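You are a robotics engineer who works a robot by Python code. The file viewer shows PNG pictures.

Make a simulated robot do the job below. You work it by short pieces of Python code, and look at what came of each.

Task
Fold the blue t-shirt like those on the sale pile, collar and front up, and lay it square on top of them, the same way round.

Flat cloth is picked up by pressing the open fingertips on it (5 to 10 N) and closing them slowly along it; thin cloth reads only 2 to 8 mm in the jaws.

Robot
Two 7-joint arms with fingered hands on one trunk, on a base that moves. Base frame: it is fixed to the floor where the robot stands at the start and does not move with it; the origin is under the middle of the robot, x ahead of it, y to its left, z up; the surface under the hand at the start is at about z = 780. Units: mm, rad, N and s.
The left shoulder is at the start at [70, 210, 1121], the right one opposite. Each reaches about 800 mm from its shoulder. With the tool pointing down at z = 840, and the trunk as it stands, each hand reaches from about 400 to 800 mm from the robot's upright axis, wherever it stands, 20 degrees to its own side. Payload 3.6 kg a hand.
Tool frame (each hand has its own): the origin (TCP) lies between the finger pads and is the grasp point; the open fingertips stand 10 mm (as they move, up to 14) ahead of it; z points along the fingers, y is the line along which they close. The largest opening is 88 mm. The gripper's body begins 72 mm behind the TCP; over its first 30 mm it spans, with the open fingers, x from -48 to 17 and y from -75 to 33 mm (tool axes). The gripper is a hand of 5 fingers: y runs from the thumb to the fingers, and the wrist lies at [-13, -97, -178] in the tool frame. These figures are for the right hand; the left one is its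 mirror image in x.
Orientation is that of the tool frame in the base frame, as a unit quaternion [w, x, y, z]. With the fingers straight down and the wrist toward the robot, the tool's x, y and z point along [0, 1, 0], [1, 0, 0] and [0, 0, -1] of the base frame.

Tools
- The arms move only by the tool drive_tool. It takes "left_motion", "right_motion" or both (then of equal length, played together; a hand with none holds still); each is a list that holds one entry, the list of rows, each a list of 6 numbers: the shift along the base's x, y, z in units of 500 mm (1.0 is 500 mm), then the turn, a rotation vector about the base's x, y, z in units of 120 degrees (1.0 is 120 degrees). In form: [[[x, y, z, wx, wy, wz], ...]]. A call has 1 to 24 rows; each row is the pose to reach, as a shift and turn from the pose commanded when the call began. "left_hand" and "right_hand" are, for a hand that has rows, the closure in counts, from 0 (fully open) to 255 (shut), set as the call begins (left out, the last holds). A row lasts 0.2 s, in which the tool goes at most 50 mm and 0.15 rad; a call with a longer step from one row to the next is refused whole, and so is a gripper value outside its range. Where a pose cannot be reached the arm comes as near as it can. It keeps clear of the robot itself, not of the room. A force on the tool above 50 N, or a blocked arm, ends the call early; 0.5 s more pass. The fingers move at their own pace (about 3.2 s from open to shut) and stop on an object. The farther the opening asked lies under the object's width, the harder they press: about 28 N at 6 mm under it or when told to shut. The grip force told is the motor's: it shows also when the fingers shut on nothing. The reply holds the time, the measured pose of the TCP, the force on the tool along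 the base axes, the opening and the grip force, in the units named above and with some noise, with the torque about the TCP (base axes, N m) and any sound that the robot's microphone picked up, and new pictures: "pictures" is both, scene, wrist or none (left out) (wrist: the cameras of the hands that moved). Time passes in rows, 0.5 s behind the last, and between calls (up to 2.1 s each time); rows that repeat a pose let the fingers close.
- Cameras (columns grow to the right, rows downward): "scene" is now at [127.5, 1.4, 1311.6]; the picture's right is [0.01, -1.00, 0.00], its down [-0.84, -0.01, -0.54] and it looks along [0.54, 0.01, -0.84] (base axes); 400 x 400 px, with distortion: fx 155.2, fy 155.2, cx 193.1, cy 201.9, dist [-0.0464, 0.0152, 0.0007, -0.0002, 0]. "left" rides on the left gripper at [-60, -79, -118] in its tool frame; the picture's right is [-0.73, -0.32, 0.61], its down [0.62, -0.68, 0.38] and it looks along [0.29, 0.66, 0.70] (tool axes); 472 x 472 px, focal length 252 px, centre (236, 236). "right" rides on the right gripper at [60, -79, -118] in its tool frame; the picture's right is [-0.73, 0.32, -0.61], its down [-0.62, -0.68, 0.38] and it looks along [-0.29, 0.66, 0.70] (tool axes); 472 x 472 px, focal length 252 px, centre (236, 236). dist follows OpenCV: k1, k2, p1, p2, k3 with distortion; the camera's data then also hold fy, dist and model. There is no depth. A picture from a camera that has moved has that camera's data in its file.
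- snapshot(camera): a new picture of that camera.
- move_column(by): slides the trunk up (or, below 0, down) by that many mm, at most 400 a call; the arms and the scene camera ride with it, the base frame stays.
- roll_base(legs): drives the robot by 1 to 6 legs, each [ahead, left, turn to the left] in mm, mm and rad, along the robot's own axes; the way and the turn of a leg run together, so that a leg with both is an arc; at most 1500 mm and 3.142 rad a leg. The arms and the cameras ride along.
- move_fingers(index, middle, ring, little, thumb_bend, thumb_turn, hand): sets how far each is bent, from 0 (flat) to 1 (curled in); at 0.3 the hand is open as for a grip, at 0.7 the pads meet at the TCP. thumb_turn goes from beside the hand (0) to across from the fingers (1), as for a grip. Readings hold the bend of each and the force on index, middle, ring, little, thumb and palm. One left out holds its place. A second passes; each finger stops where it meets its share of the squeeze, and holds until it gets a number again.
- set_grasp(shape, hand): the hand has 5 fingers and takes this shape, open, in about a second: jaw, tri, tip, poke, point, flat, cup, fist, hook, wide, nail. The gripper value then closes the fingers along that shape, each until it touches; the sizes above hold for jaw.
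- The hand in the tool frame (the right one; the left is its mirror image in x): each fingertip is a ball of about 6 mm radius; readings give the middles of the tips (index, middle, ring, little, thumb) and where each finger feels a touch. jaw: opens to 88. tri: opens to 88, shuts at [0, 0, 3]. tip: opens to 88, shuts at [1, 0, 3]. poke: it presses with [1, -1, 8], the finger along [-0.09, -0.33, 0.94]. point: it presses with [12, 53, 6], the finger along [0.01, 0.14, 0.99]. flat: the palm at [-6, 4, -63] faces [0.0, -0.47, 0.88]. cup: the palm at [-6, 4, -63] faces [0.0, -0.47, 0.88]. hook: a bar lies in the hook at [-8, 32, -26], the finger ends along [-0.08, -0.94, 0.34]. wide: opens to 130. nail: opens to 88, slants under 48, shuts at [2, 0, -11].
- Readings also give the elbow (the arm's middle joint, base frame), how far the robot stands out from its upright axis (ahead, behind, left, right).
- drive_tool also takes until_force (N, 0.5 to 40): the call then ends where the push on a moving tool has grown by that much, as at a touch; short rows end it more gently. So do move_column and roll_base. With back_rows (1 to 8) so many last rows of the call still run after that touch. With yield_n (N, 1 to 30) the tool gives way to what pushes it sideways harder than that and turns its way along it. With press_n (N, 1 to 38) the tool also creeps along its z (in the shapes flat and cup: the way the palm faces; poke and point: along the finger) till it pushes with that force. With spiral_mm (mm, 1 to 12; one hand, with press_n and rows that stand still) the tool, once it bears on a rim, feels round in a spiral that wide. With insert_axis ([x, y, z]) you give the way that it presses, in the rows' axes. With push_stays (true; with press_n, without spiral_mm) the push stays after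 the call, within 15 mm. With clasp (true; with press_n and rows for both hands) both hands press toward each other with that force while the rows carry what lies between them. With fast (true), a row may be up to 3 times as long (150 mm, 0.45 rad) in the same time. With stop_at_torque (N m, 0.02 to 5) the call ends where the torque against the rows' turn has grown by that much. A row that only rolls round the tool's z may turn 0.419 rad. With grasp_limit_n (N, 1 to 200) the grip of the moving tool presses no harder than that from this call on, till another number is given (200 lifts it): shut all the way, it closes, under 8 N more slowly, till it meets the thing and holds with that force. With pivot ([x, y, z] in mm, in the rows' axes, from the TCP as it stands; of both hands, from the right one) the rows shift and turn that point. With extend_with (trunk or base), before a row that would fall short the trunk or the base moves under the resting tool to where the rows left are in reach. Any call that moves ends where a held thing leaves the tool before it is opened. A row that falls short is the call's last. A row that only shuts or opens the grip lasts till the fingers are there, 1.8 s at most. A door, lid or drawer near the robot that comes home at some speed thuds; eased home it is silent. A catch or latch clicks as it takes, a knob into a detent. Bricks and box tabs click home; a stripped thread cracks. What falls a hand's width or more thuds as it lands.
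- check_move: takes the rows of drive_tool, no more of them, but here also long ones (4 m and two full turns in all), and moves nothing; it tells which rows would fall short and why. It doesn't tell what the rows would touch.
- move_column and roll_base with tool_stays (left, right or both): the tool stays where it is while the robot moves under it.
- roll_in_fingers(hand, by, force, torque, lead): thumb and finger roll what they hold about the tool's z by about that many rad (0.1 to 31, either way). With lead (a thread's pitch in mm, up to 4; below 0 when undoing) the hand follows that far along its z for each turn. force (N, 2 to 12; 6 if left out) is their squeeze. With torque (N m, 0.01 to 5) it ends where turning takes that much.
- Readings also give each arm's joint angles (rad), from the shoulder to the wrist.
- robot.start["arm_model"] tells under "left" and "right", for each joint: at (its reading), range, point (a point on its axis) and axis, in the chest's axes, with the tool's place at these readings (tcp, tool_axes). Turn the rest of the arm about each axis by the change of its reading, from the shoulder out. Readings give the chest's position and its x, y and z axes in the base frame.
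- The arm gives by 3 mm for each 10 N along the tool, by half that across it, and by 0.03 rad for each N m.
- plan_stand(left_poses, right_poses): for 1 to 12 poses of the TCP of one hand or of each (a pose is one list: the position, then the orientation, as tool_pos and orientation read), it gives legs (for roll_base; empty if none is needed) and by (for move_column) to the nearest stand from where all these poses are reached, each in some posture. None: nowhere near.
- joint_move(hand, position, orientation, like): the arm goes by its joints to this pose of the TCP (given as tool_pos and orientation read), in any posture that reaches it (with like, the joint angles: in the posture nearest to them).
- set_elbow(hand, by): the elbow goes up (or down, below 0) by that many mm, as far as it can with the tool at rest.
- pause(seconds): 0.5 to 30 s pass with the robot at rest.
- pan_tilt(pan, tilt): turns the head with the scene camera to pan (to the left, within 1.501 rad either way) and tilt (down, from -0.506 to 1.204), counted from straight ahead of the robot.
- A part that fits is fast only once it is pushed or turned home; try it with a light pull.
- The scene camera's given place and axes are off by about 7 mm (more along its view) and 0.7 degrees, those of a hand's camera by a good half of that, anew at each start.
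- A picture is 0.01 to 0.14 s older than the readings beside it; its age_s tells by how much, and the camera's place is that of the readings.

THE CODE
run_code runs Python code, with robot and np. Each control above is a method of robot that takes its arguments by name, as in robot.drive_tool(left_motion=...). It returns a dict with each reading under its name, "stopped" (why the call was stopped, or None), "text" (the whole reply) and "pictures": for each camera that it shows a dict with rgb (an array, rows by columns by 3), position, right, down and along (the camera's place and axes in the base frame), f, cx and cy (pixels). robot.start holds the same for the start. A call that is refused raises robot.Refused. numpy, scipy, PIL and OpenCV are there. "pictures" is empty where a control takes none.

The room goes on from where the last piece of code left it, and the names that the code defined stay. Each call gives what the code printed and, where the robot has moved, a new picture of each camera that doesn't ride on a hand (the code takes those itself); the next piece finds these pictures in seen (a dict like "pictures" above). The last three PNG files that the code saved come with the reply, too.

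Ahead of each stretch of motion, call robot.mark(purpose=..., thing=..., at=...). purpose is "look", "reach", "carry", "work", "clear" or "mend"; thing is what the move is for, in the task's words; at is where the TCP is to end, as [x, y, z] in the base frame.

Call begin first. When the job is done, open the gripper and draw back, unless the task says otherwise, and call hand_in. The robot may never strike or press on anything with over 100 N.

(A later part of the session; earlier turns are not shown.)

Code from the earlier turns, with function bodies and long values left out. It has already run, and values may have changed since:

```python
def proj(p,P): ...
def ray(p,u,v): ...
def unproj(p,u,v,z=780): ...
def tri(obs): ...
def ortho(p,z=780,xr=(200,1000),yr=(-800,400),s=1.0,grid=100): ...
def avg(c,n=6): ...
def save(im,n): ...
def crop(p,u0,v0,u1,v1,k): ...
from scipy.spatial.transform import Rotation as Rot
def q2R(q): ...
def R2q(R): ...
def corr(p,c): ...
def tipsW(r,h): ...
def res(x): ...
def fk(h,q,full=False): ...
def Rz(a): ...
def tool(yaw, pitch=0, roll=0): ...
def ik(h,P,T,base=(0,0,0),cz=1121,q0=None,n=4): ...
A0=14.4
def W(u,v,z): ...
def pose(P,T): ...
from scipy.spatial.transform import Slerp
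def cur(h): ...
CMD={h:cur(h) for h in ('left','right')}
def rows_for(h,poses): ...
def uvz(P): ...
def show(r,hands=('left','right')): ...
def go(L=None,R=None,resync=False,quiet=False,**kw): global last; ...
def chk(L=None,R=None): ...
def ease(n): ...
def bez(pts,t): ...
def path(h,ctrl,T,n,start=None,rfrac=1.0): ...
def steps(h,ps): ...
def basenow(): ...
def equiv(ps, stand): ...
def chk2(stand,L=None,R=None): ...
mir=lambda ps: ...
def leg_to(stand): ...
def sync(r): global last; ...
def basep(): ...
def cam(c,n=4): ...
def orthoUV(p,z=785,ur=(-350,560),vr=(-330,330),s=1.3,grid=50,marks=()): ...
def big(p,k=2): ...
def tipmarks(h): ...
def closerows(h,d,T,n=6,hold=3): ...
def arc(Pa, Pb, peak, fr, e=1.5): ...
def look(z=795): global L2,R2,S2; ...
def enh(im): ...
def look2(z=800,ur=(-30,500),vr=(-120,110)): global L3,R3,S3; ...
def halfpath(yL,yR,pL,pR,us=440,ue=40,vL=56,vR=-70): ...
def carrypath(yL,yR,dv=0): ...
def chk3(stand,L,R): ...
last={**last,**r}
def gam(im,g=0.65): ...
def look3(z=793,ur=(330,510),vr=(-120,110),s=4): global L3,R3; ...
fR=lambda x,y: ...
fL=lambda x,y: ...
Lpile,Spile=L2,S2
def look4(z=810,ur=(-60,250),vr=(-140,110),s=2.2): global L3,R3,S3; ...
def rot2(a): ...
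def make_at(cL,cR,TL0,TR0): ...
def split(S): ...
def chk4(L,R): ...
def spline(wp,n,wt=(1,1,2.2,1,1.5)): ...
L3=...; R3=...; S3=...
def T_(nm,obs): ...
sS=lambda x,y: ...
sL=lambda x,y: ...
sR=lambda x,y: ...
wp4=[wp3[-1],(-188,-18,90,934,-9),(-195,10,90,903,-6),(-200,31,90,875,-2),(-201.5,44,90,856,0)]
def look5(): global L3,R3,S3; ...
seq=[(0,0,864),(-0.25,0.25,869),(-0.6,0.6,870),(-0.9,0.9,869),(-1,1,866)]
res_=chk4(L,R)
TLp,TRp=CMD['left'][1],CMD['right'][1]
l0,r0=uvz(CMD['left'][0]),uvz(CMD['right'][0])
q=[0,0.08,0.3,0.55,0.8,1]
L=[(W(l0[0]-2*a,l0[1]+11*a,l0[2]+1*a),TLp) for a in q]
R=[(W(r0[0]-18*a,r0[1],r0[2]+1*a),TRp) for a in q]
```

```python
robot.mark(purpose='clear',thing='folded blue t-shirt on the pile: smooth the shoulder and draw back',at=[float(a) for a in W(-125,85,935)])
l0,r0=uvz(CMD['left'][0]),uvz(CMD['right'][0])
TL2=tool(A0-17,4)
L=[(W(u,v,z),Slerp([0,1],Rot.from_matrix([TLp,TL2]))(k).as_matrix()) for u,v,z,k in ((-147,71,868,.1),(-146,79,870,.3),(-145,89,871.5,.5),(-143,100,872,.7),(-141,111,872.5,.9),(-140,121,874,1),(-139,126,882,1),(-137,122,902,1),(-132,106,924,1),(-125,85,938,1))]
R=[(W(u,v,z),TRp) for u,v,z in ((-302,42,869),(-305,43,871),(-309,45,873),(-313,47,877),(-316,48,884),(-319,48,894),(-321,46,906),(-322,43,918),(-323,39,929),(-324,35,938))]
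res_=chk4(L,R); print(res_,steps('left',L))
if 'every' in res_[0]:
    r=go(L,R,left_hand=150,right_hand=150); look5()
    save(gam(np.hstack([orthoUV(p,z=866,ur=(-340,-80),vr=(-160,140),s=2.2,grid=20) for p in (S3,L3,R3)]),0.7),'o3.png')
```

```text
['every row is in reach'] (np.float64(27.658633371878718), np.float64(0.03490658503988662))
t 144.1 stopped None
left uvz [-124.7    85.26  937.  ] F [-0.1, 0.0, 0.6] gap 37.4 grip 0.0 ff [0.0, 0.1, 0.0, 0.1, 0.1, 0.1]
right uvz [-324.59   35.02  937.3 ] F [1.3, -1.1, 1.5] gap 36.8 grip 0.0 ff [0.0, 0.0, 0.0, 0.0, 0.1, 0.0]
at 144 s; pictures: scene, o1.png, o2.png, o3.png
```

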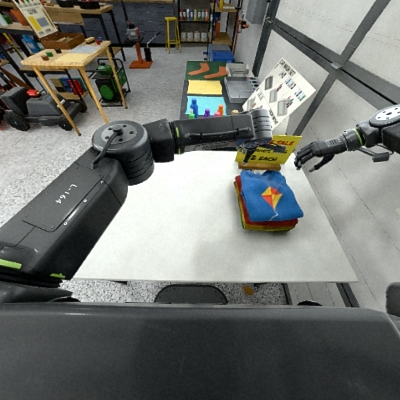

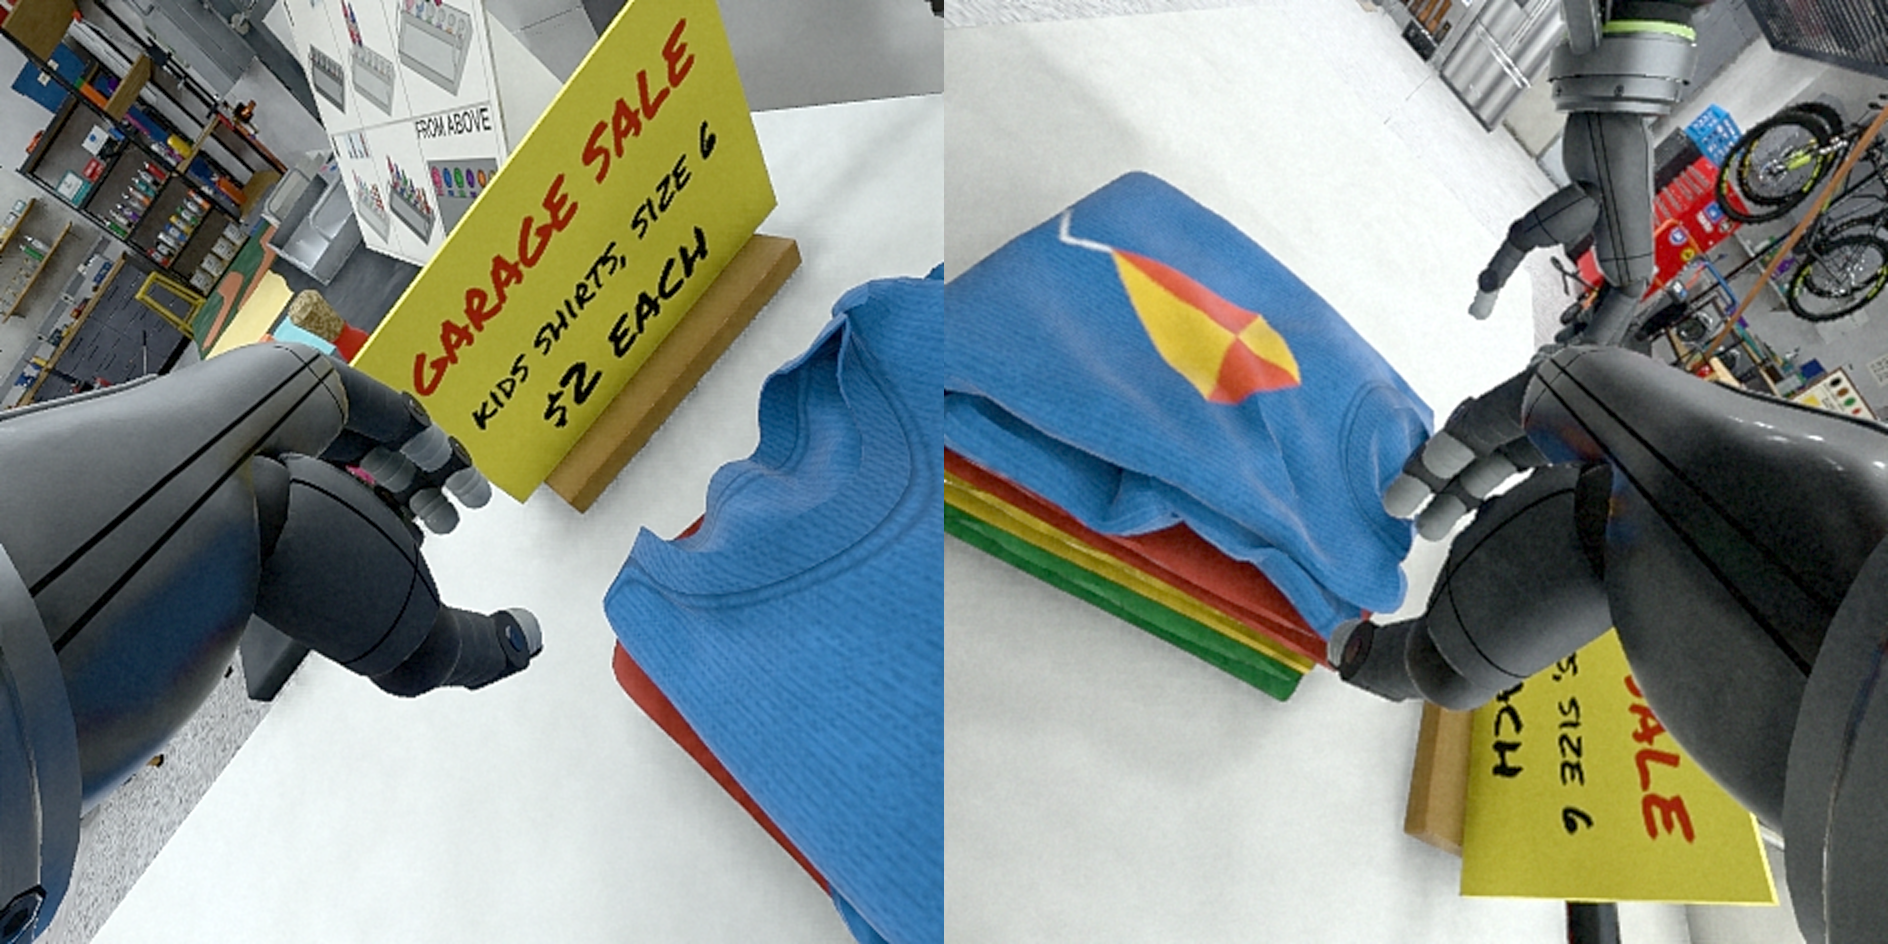

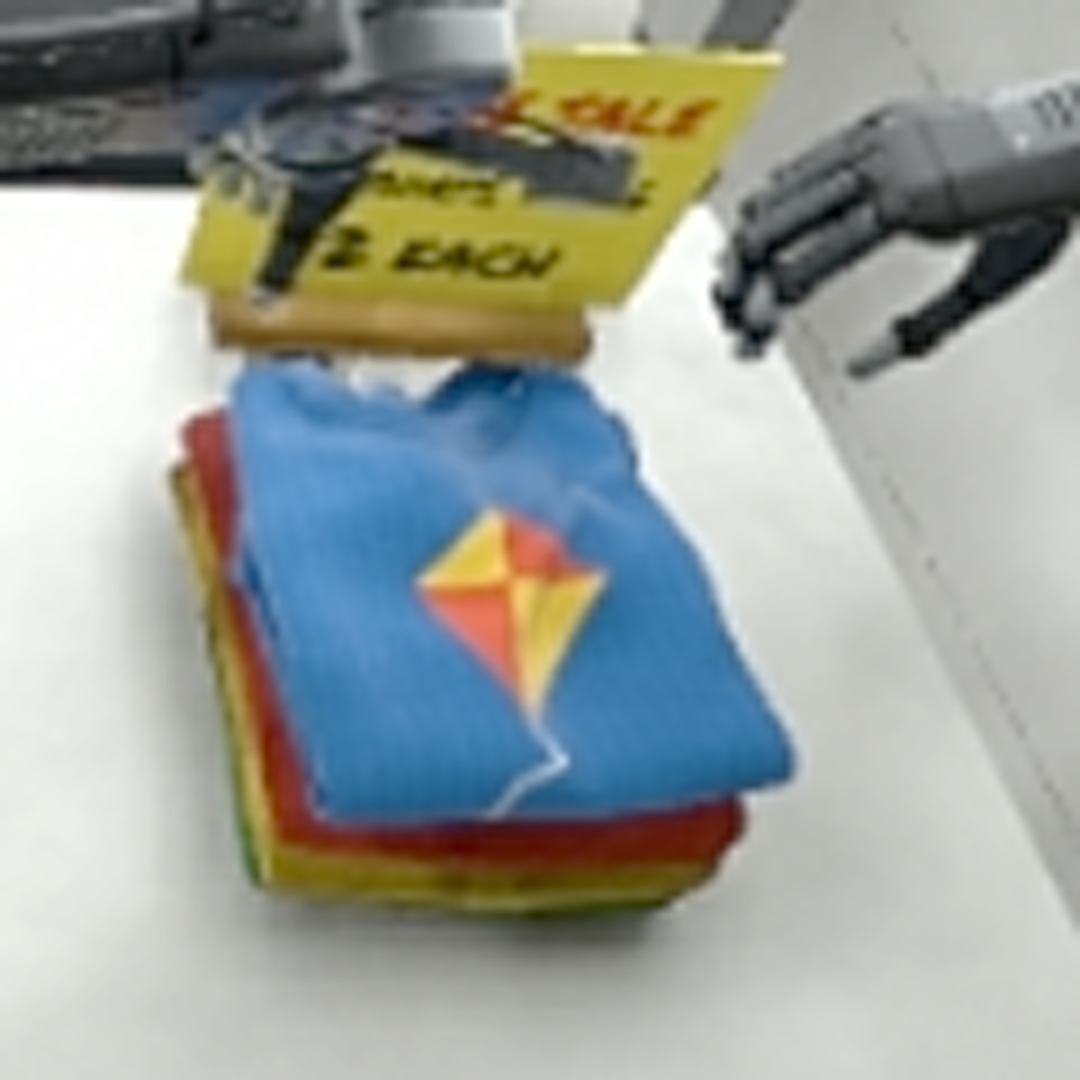

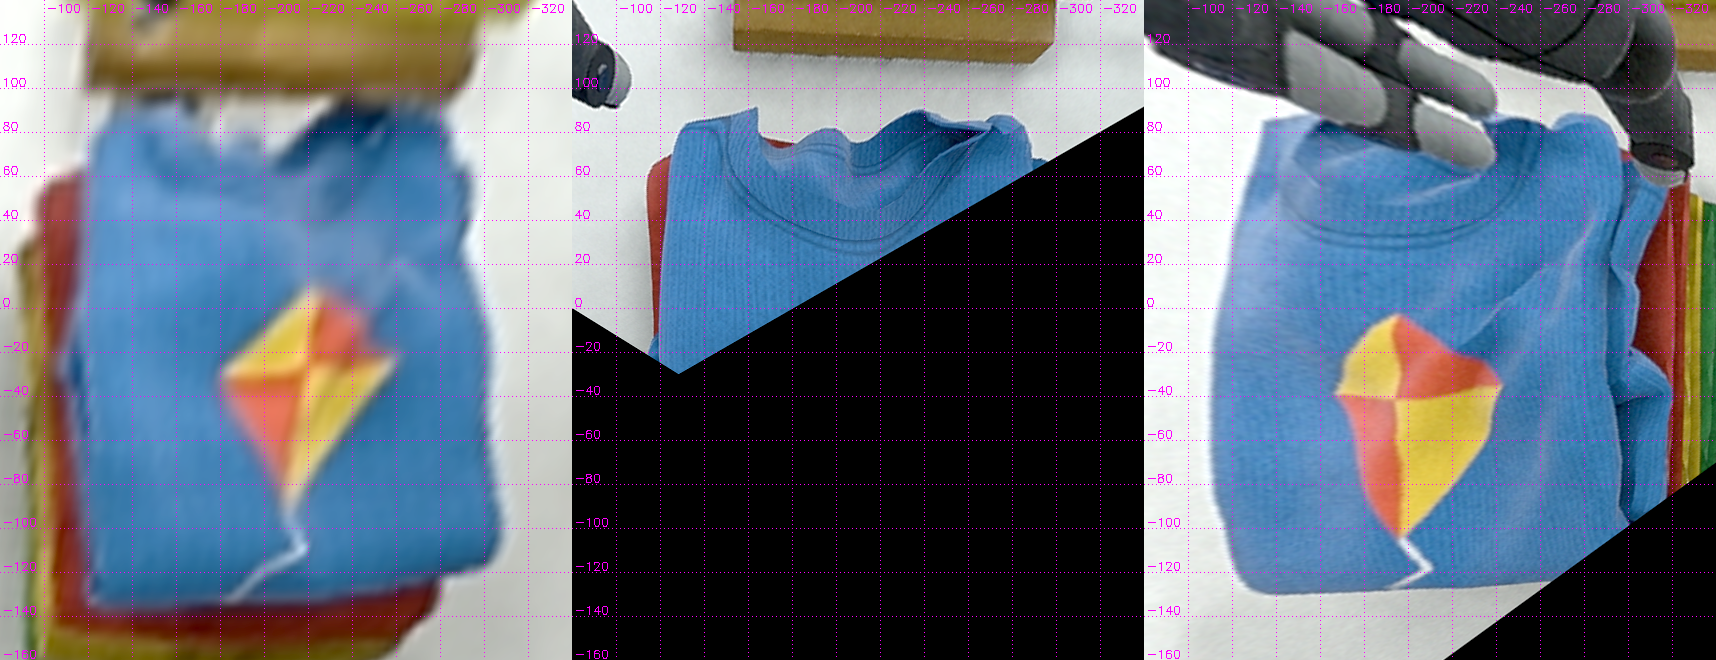

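```python
L3,R3,S3=cam('left',6),cam('right',6),cam('scene',16)
sS=lambda x,y:(S3,215+x/9,130+y/9); sL=lambda x,y:(L3,x/2,y/2); sR=lambda x,y:(R3,(x-944)/2,y/2)
T_('kite top',[sS(497,508),sR(1300,382)])
T_('kite left',[sS(414,584),sR(1260,314)])
T_('kite right',[sS(609,572),sR(1212,402)])
T_('kite centre',[sS(512,580),sR(1236,338)])
T_('kite tail',[sS(533,716),sR(1111,250)])
T_('string bend',[sS(566,764),sR(1062,237)])
T_('left shoulder',[sS(234,372),sL(603,598),sR(1433,412)])
T_('right shoulder',[sL(868,280),sR(1385,612)])
T_('right collar tip',[sL(846,316),sR(1413,520)])
T_('fold left',[sS(320,805),sR(1136,172)])
save(gam(crop(R3,0,70,260,370,4),0.75),'o1.png'); save(gam(crop(L3,280,110,472,472,3),0.75),'o2.png')
```

```text
kite top [-213.06   -4.92  882.51] [1.2, 1.2]
kite left [-175.36  -37.45  873.61] [1.7, 1.7]
kite right [-252.82  -32.2   878.19] [0.8, 0.8]
kite centre [-211.28  -39.26  880.15] [1.6, 1.6]
kite tail [-206.29  -98.87  875.56] [2.8, 2.8]
string bend [-214.87 -115.34  871.96] [1.3, 1.3]
left shoulder [-129.02   88.38  861.01] [2.5, 2.8, 1.0]
right shoulder [-288.49   84.77  860.34] [2.0, 2.0]
right collar tip [-255.53   69.73  888.18] [0.2, 0.2]
fold left [-124.68 -129.19  862.39] [2.1, 2.1]
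at 144 s; pictures: o1.png, o2.png
```

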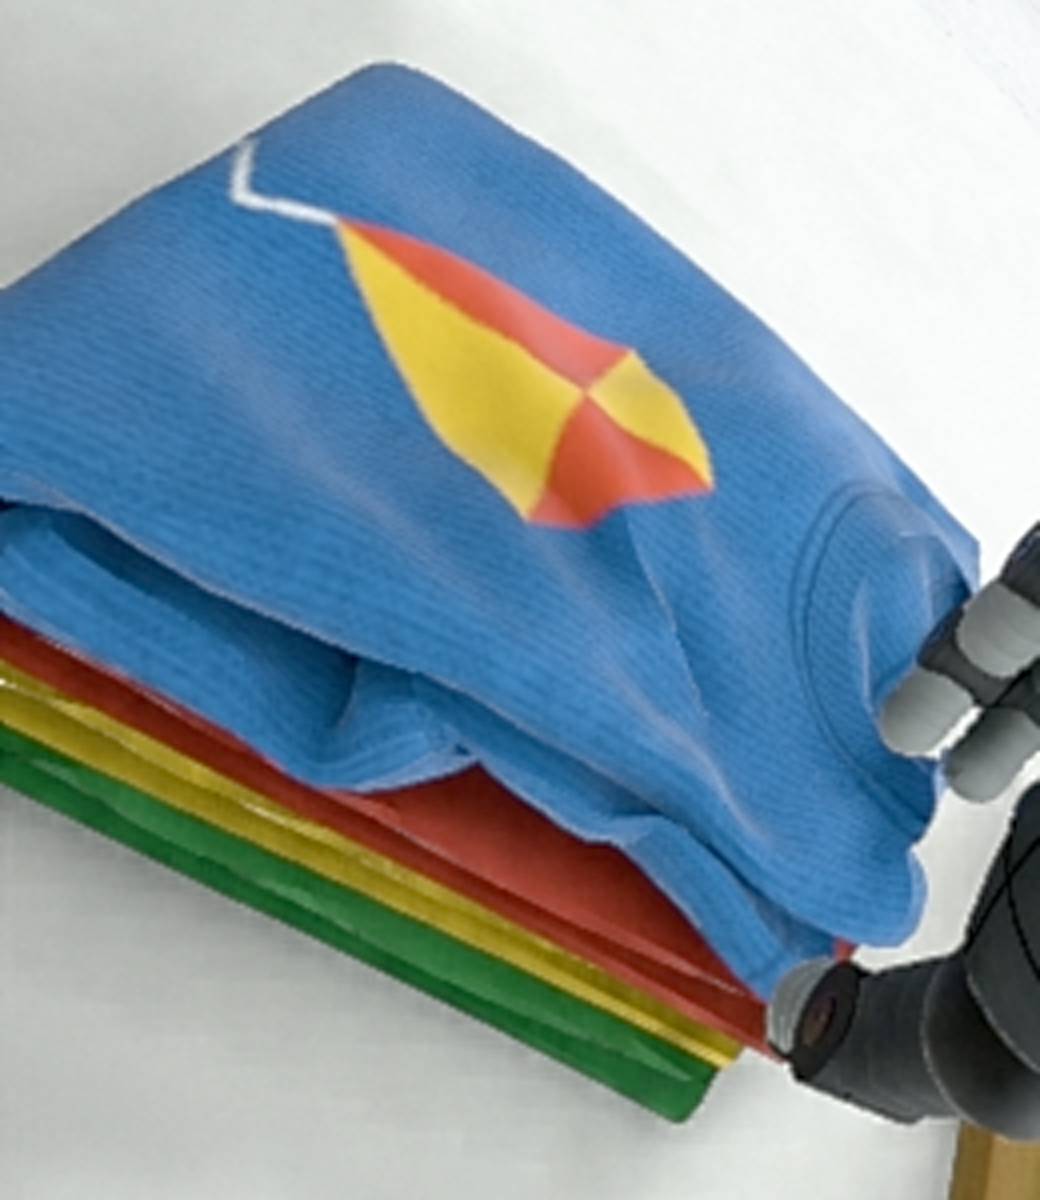

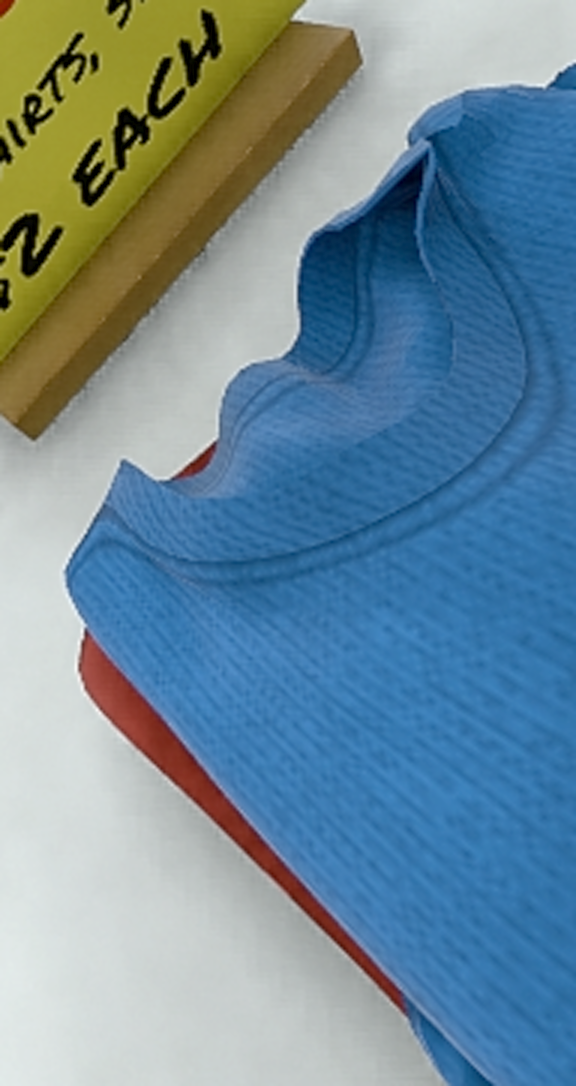

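```python
robot.mark(purpose='work',thing='folded blue t-shirt: stroke the right collar tip flat',at=[float(a) for a in W(-278,104,866)])
TRs=tool(A0+86,-10)
# with this tilt the index underside is about 14 mm below the TCP and 24 mm to its left
R=path('right',[W(-285,26,925),W(-277,28,884)],TRs,6)
R+=[(W(u,v,z),TRs) for u,v,z in ((-277,35,880.5),(-277,46,879),(-277,58,877),(-277,70,874.5),(-277,82,871),(-277,94,867),(-277,105,865),(-277,115,866),(-279,119,880),(-284,112,905),(-292,90,930))]
L=path('left',[W(-100,50,965),W(-30,-20,975)],tool(A0-25,0),10); L+=[L[-1]]*(len(R)-len(L))
res_=chk4(L,R); print(res_,steps('left',L),steps('right',R))
if 'every' in res_[0]:
    r=go(L,R); look5()
    save(gam(np.hstack([orthoUV(p,z=866,ur=(-340,-80),vr=(-160,140),s=2.2,grid=20) for p in (S3,L3,R3)]),0.7),'o3.png')
```

```text
['every row is in reach'] (np.float64(18.302123731719576), np.float64(0.01935412089316879)) (np.float64(34.249087579087444), np.float64(0.06592310654897635))
t 148.1 stopped None
left uvz [-30.12 -20.   974.1 ] F [0.7, 0.0, 0.9] gap 37.4 grip 0.0 ff [0.1, 0.0, 0.1, 0.1, 0.0, 0.0]
right uvz [-291.94   90.39  929.1 ] F [1.9, -1.4, 1.4] gap 36.8 grip 0.0 ff [0.0, 0.0, 0.0, 0.0, 0.0, 0.1]
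at 148 s; pictures: scene, o1.png, o2.png, o3.png
```

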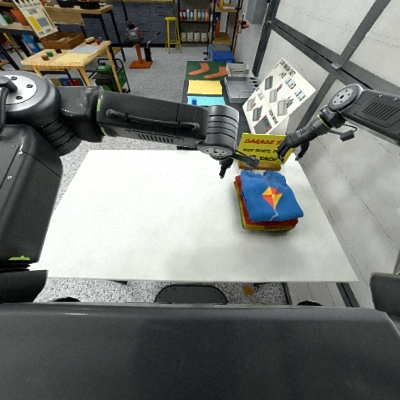

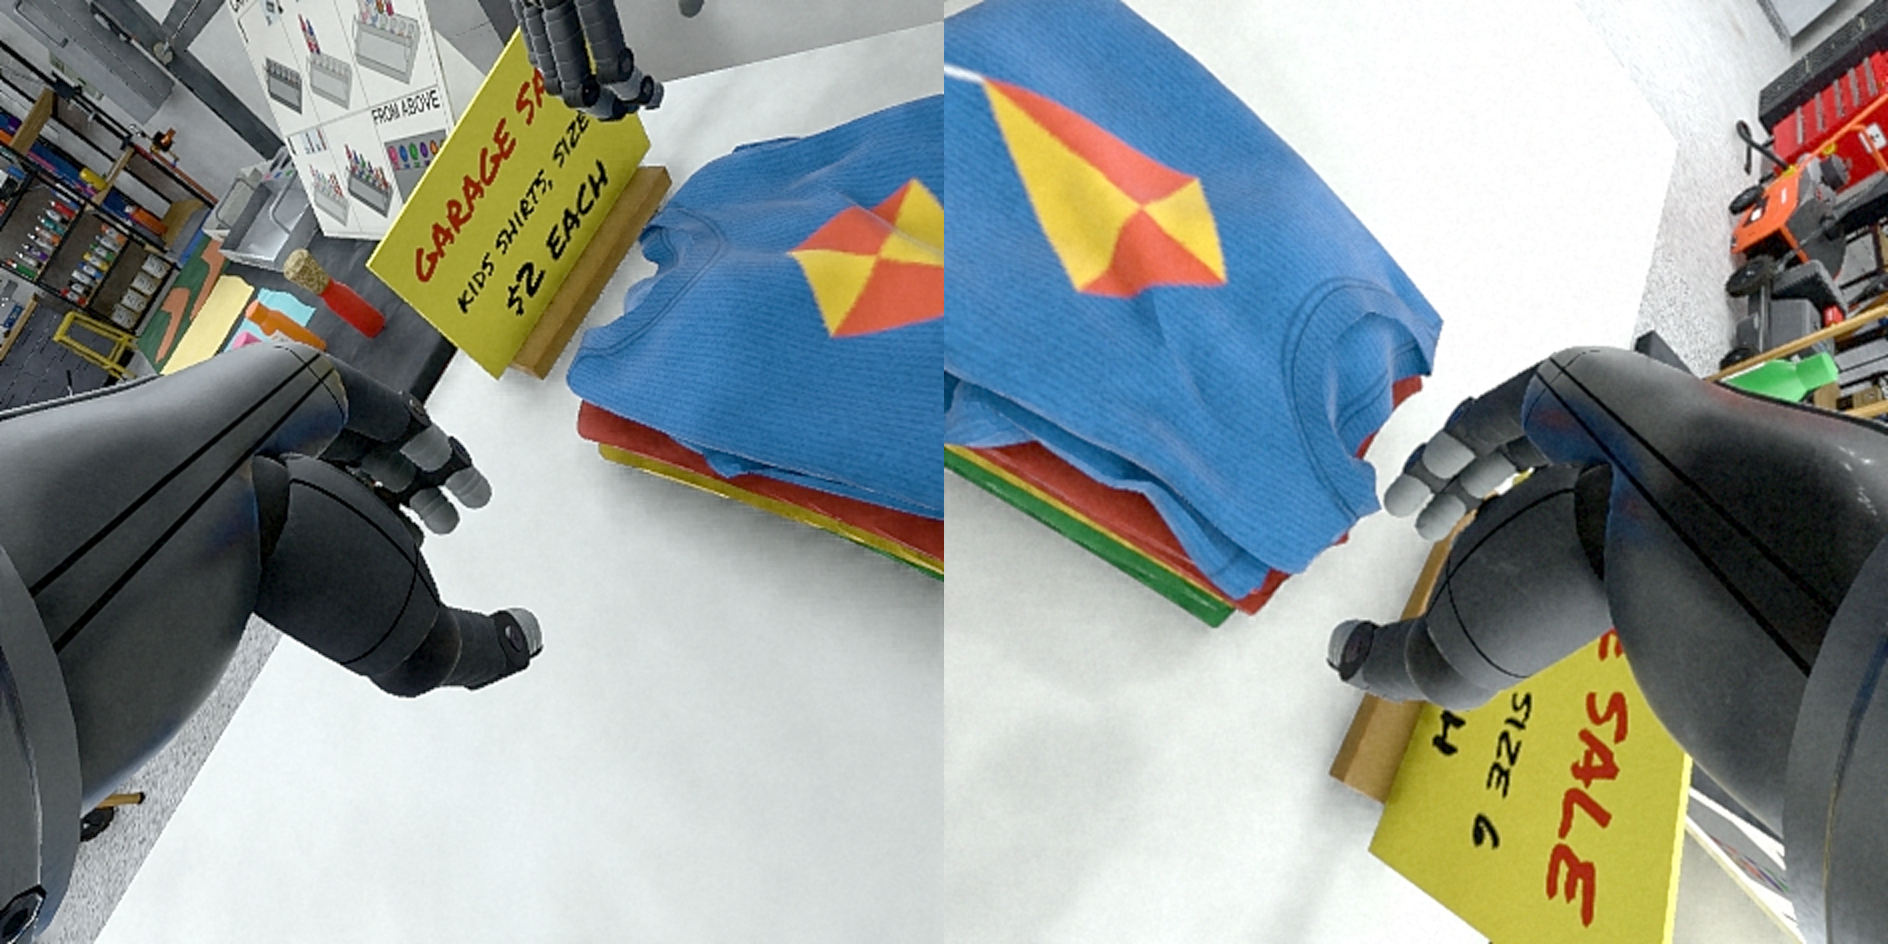

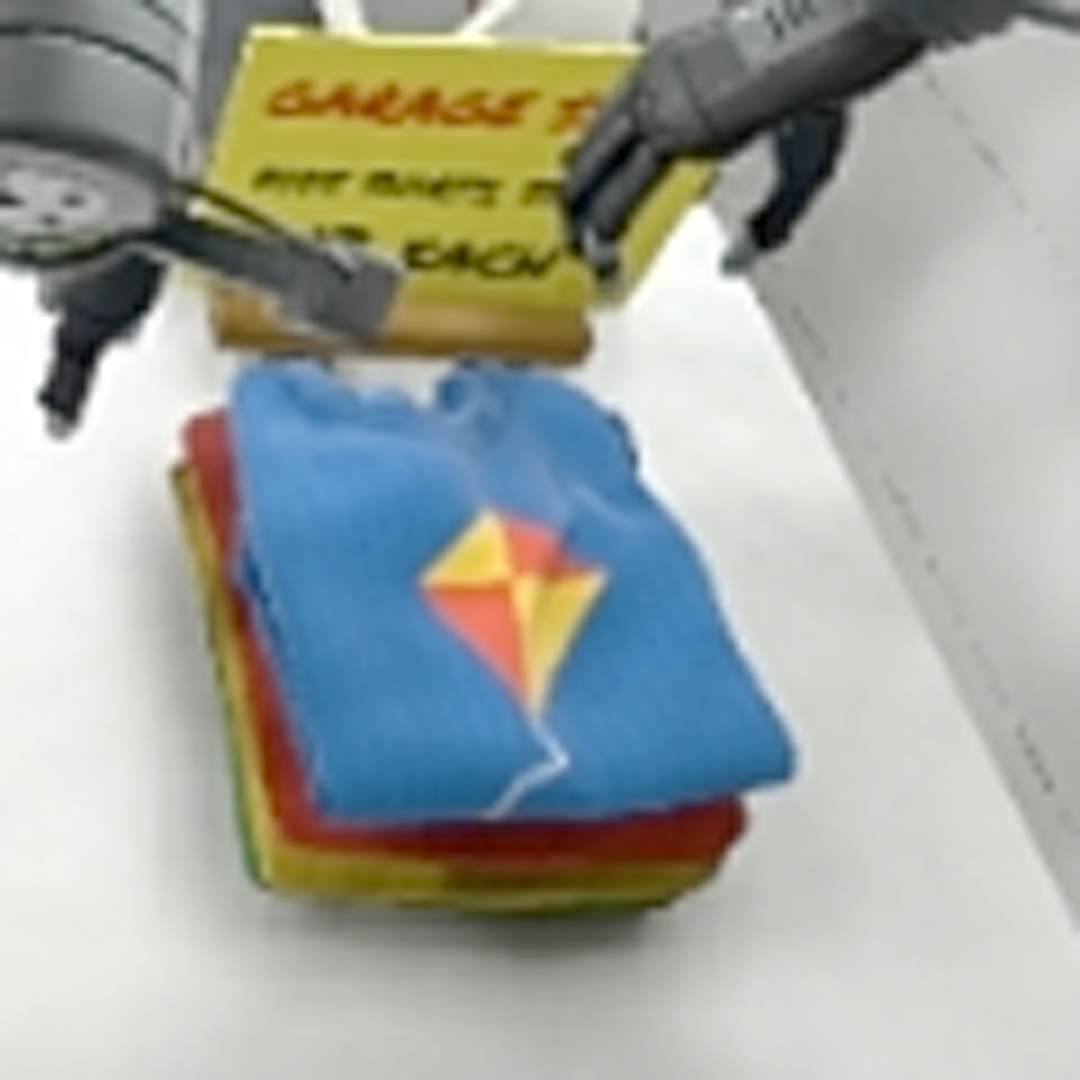

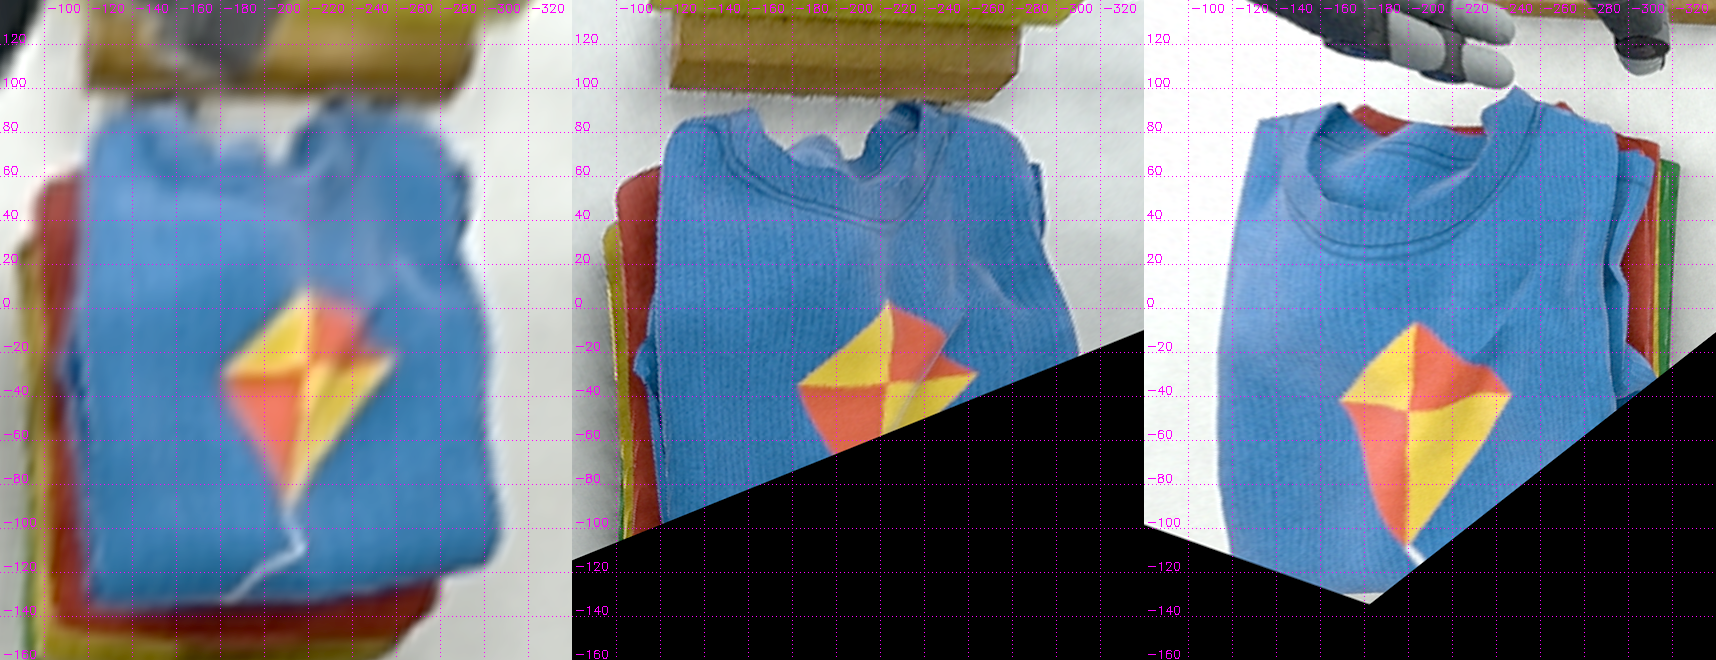

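```python
robot.mark(purpose='clear',thing='hands away from the sale pile',at=[float(a) for a in W(-290,-20,1040)])
R=path('right',[W(-295,60,1010),W(-290,-20,1040)],tool(A0+50,10),9)
L=path('left',[W(70,-40,1020)],tool(A0-20,5),9)
res_=chk4(L,R); print(res_,steps('left',L),steps('right',R))
if 'every' in res_[0]:
    r=go(L,R,left_hand=0,right_hand=0); print(r['stands out'])
    S4=cam('scene',14); R4=cam('right',2)
    save(gam(crop(S4,215,125,335,245,9),0.8),'o1.png'); save(big(R4),'o2.png')
    save(np.hstack([orthoUV(p,z=790,ur=(-90+0,-90-0+1)[::1] if False else (-420,-60),vr=(-200,300),s=1.5,grid=50) for p in (Spile,S4)]),'o3.png')
```

```text
['every row is in reach'] (np.float64(15.443368846161954), np.float64(0.01709571557794627)) (np.float64(22.26815689556734), np.float64(0.09919231444419874))
t 150.5 stopped None
left uvz [  69.95  -40.95 1019.4 ] F [0.3, -1.0, 0.5] gap 82.6 grip 0.0 ff [0.0, 0.0, 0.0, 0.1, 0.0, 0.1]
right uvz [-290.37  -19.79 1039.8 ] F [1.6, -0.4, 1.0] gap 81.3 grip 0.2 ff [0.0, 0.0, 0.0, 0.1, 0.1, 0.0]
[540.0, 270.0, 400.0, 580.0]
at 160 s; pictures: scene, o1.png, o2.png, o3.png
```

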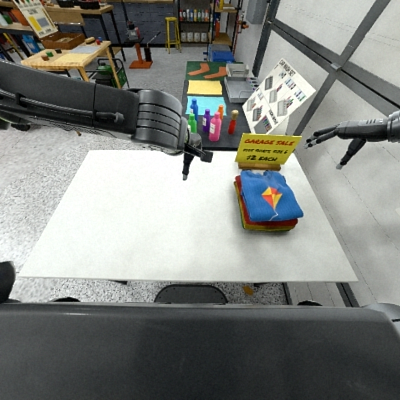

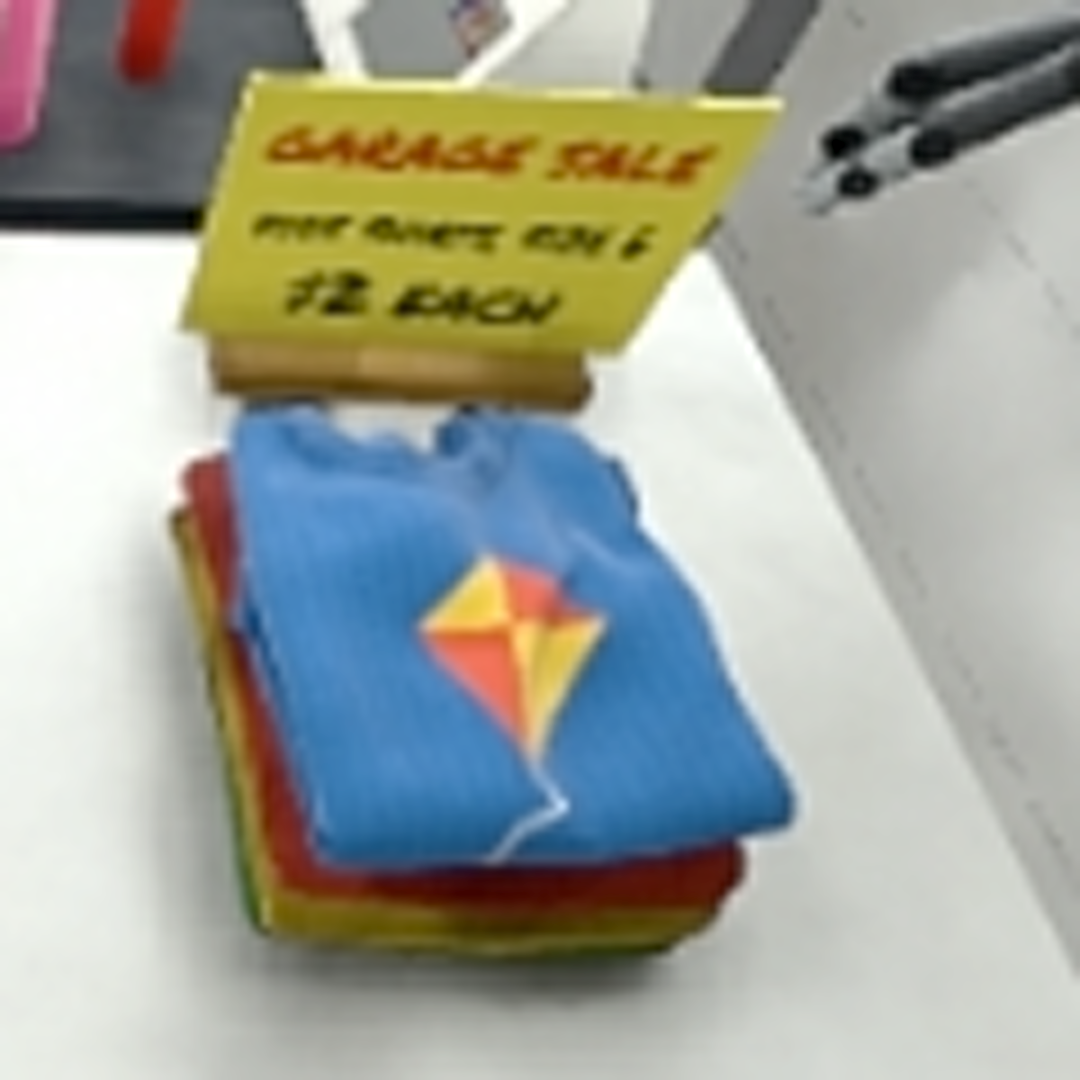

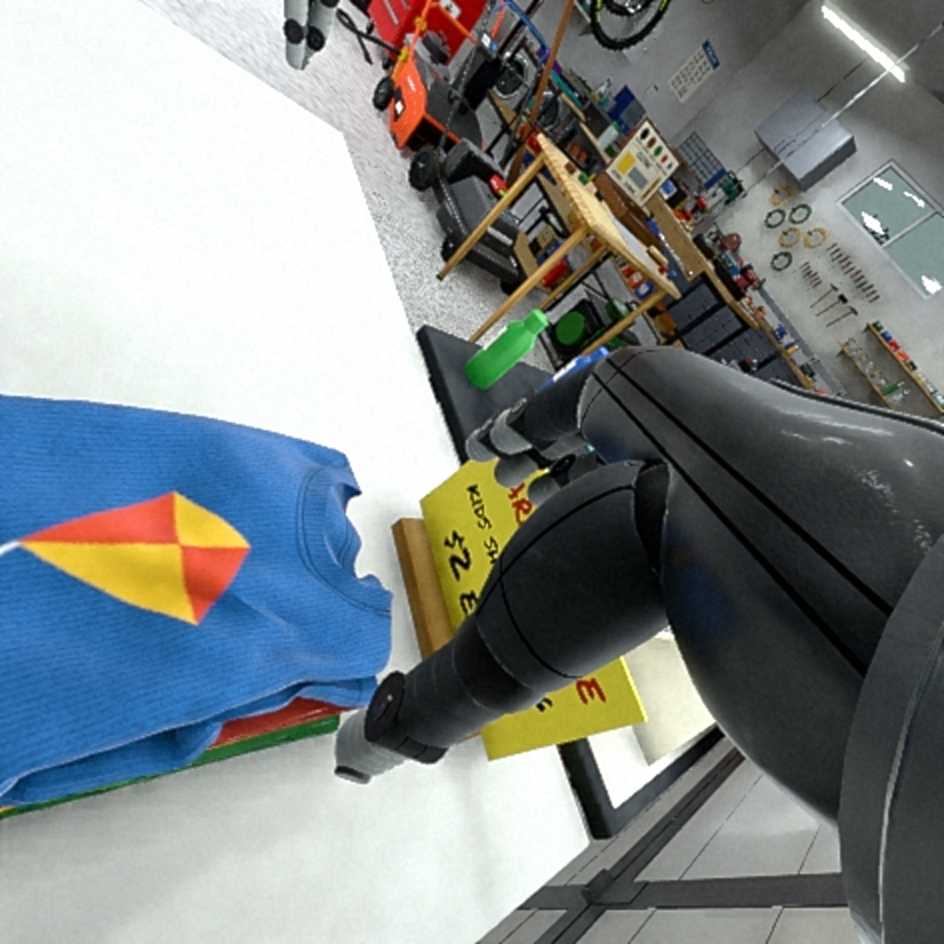

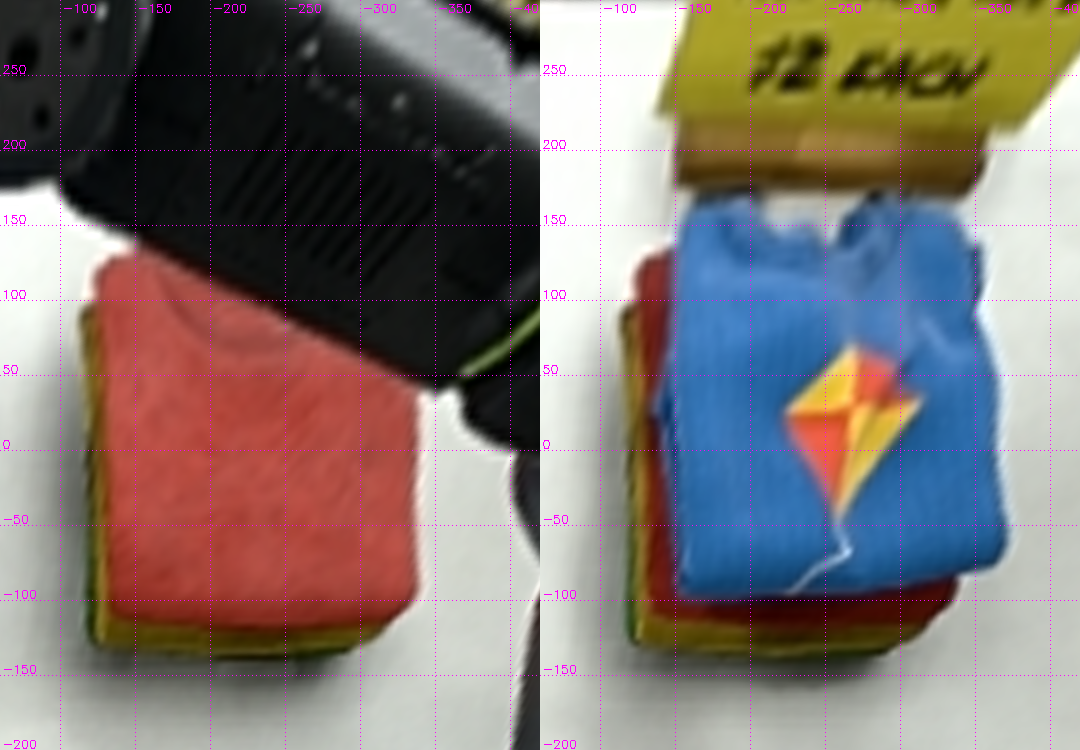

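```python
from PIL import Image
import numpy as np
for cam in ["scene","left","right"]:
    r = robot.snapshot(camera=cam)
    p = r["pictures"][cam]
    im = Image.fromarray(np.asarray(p["rgb"]).astype(np.uint8))
    im = im.resize((im.width*2, im.height*2), Image.LANCZOS)
    im.save(f"final_{cam}.png")
print(r["text"][:1500])
```

```text
taken
at 164 s; pictures: final_scene.png, final_left.png, final_right.png
```

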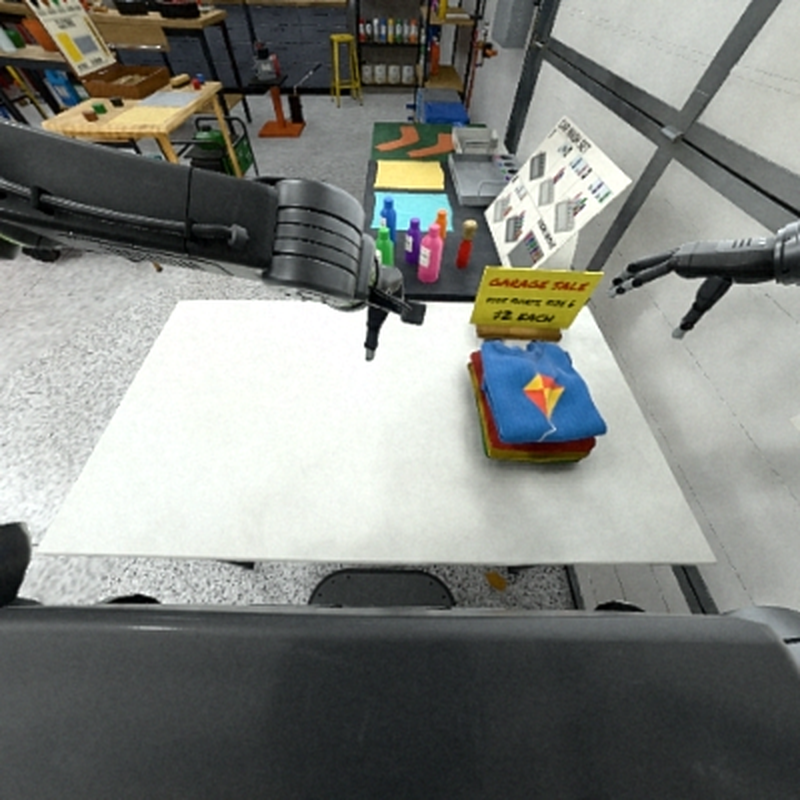

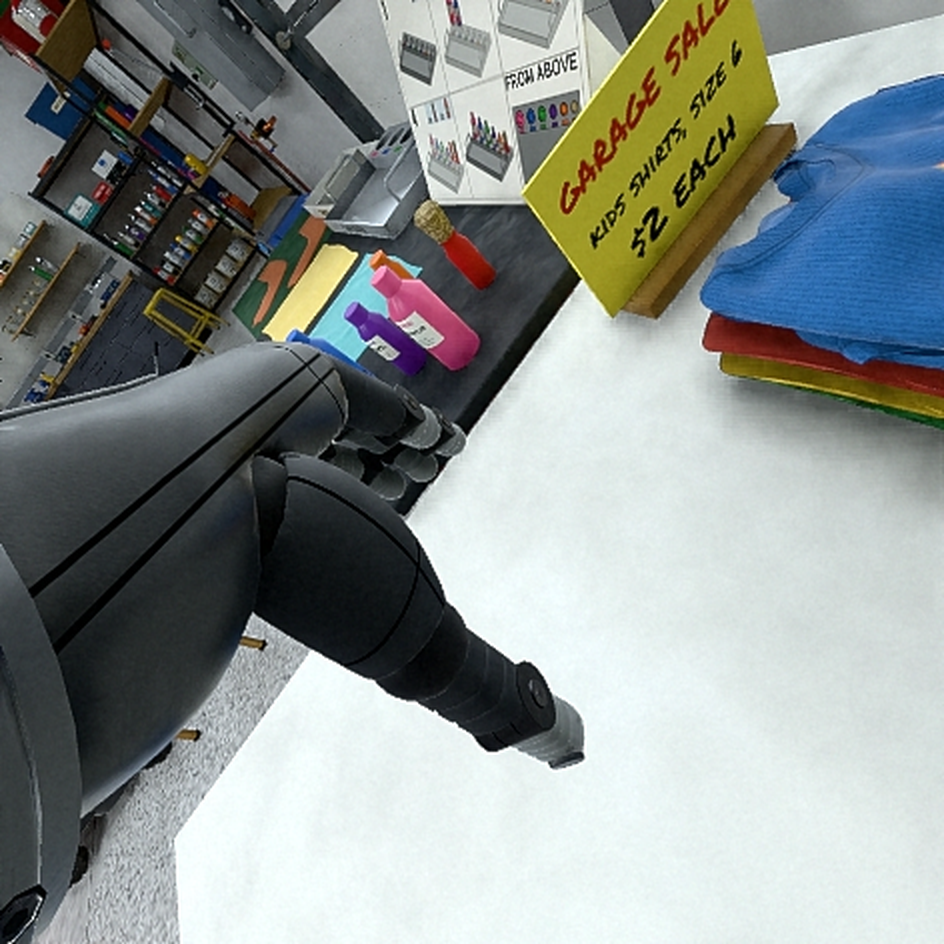

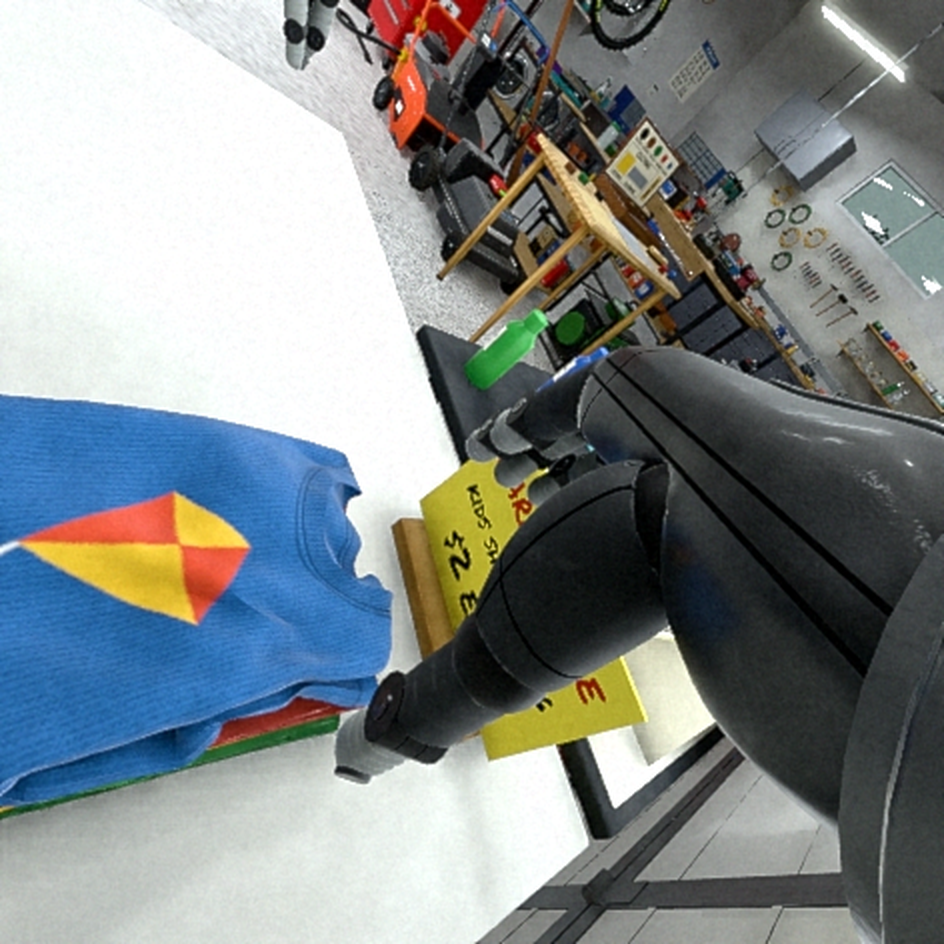

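Request:
hand_in()

```text
Handed in.
```

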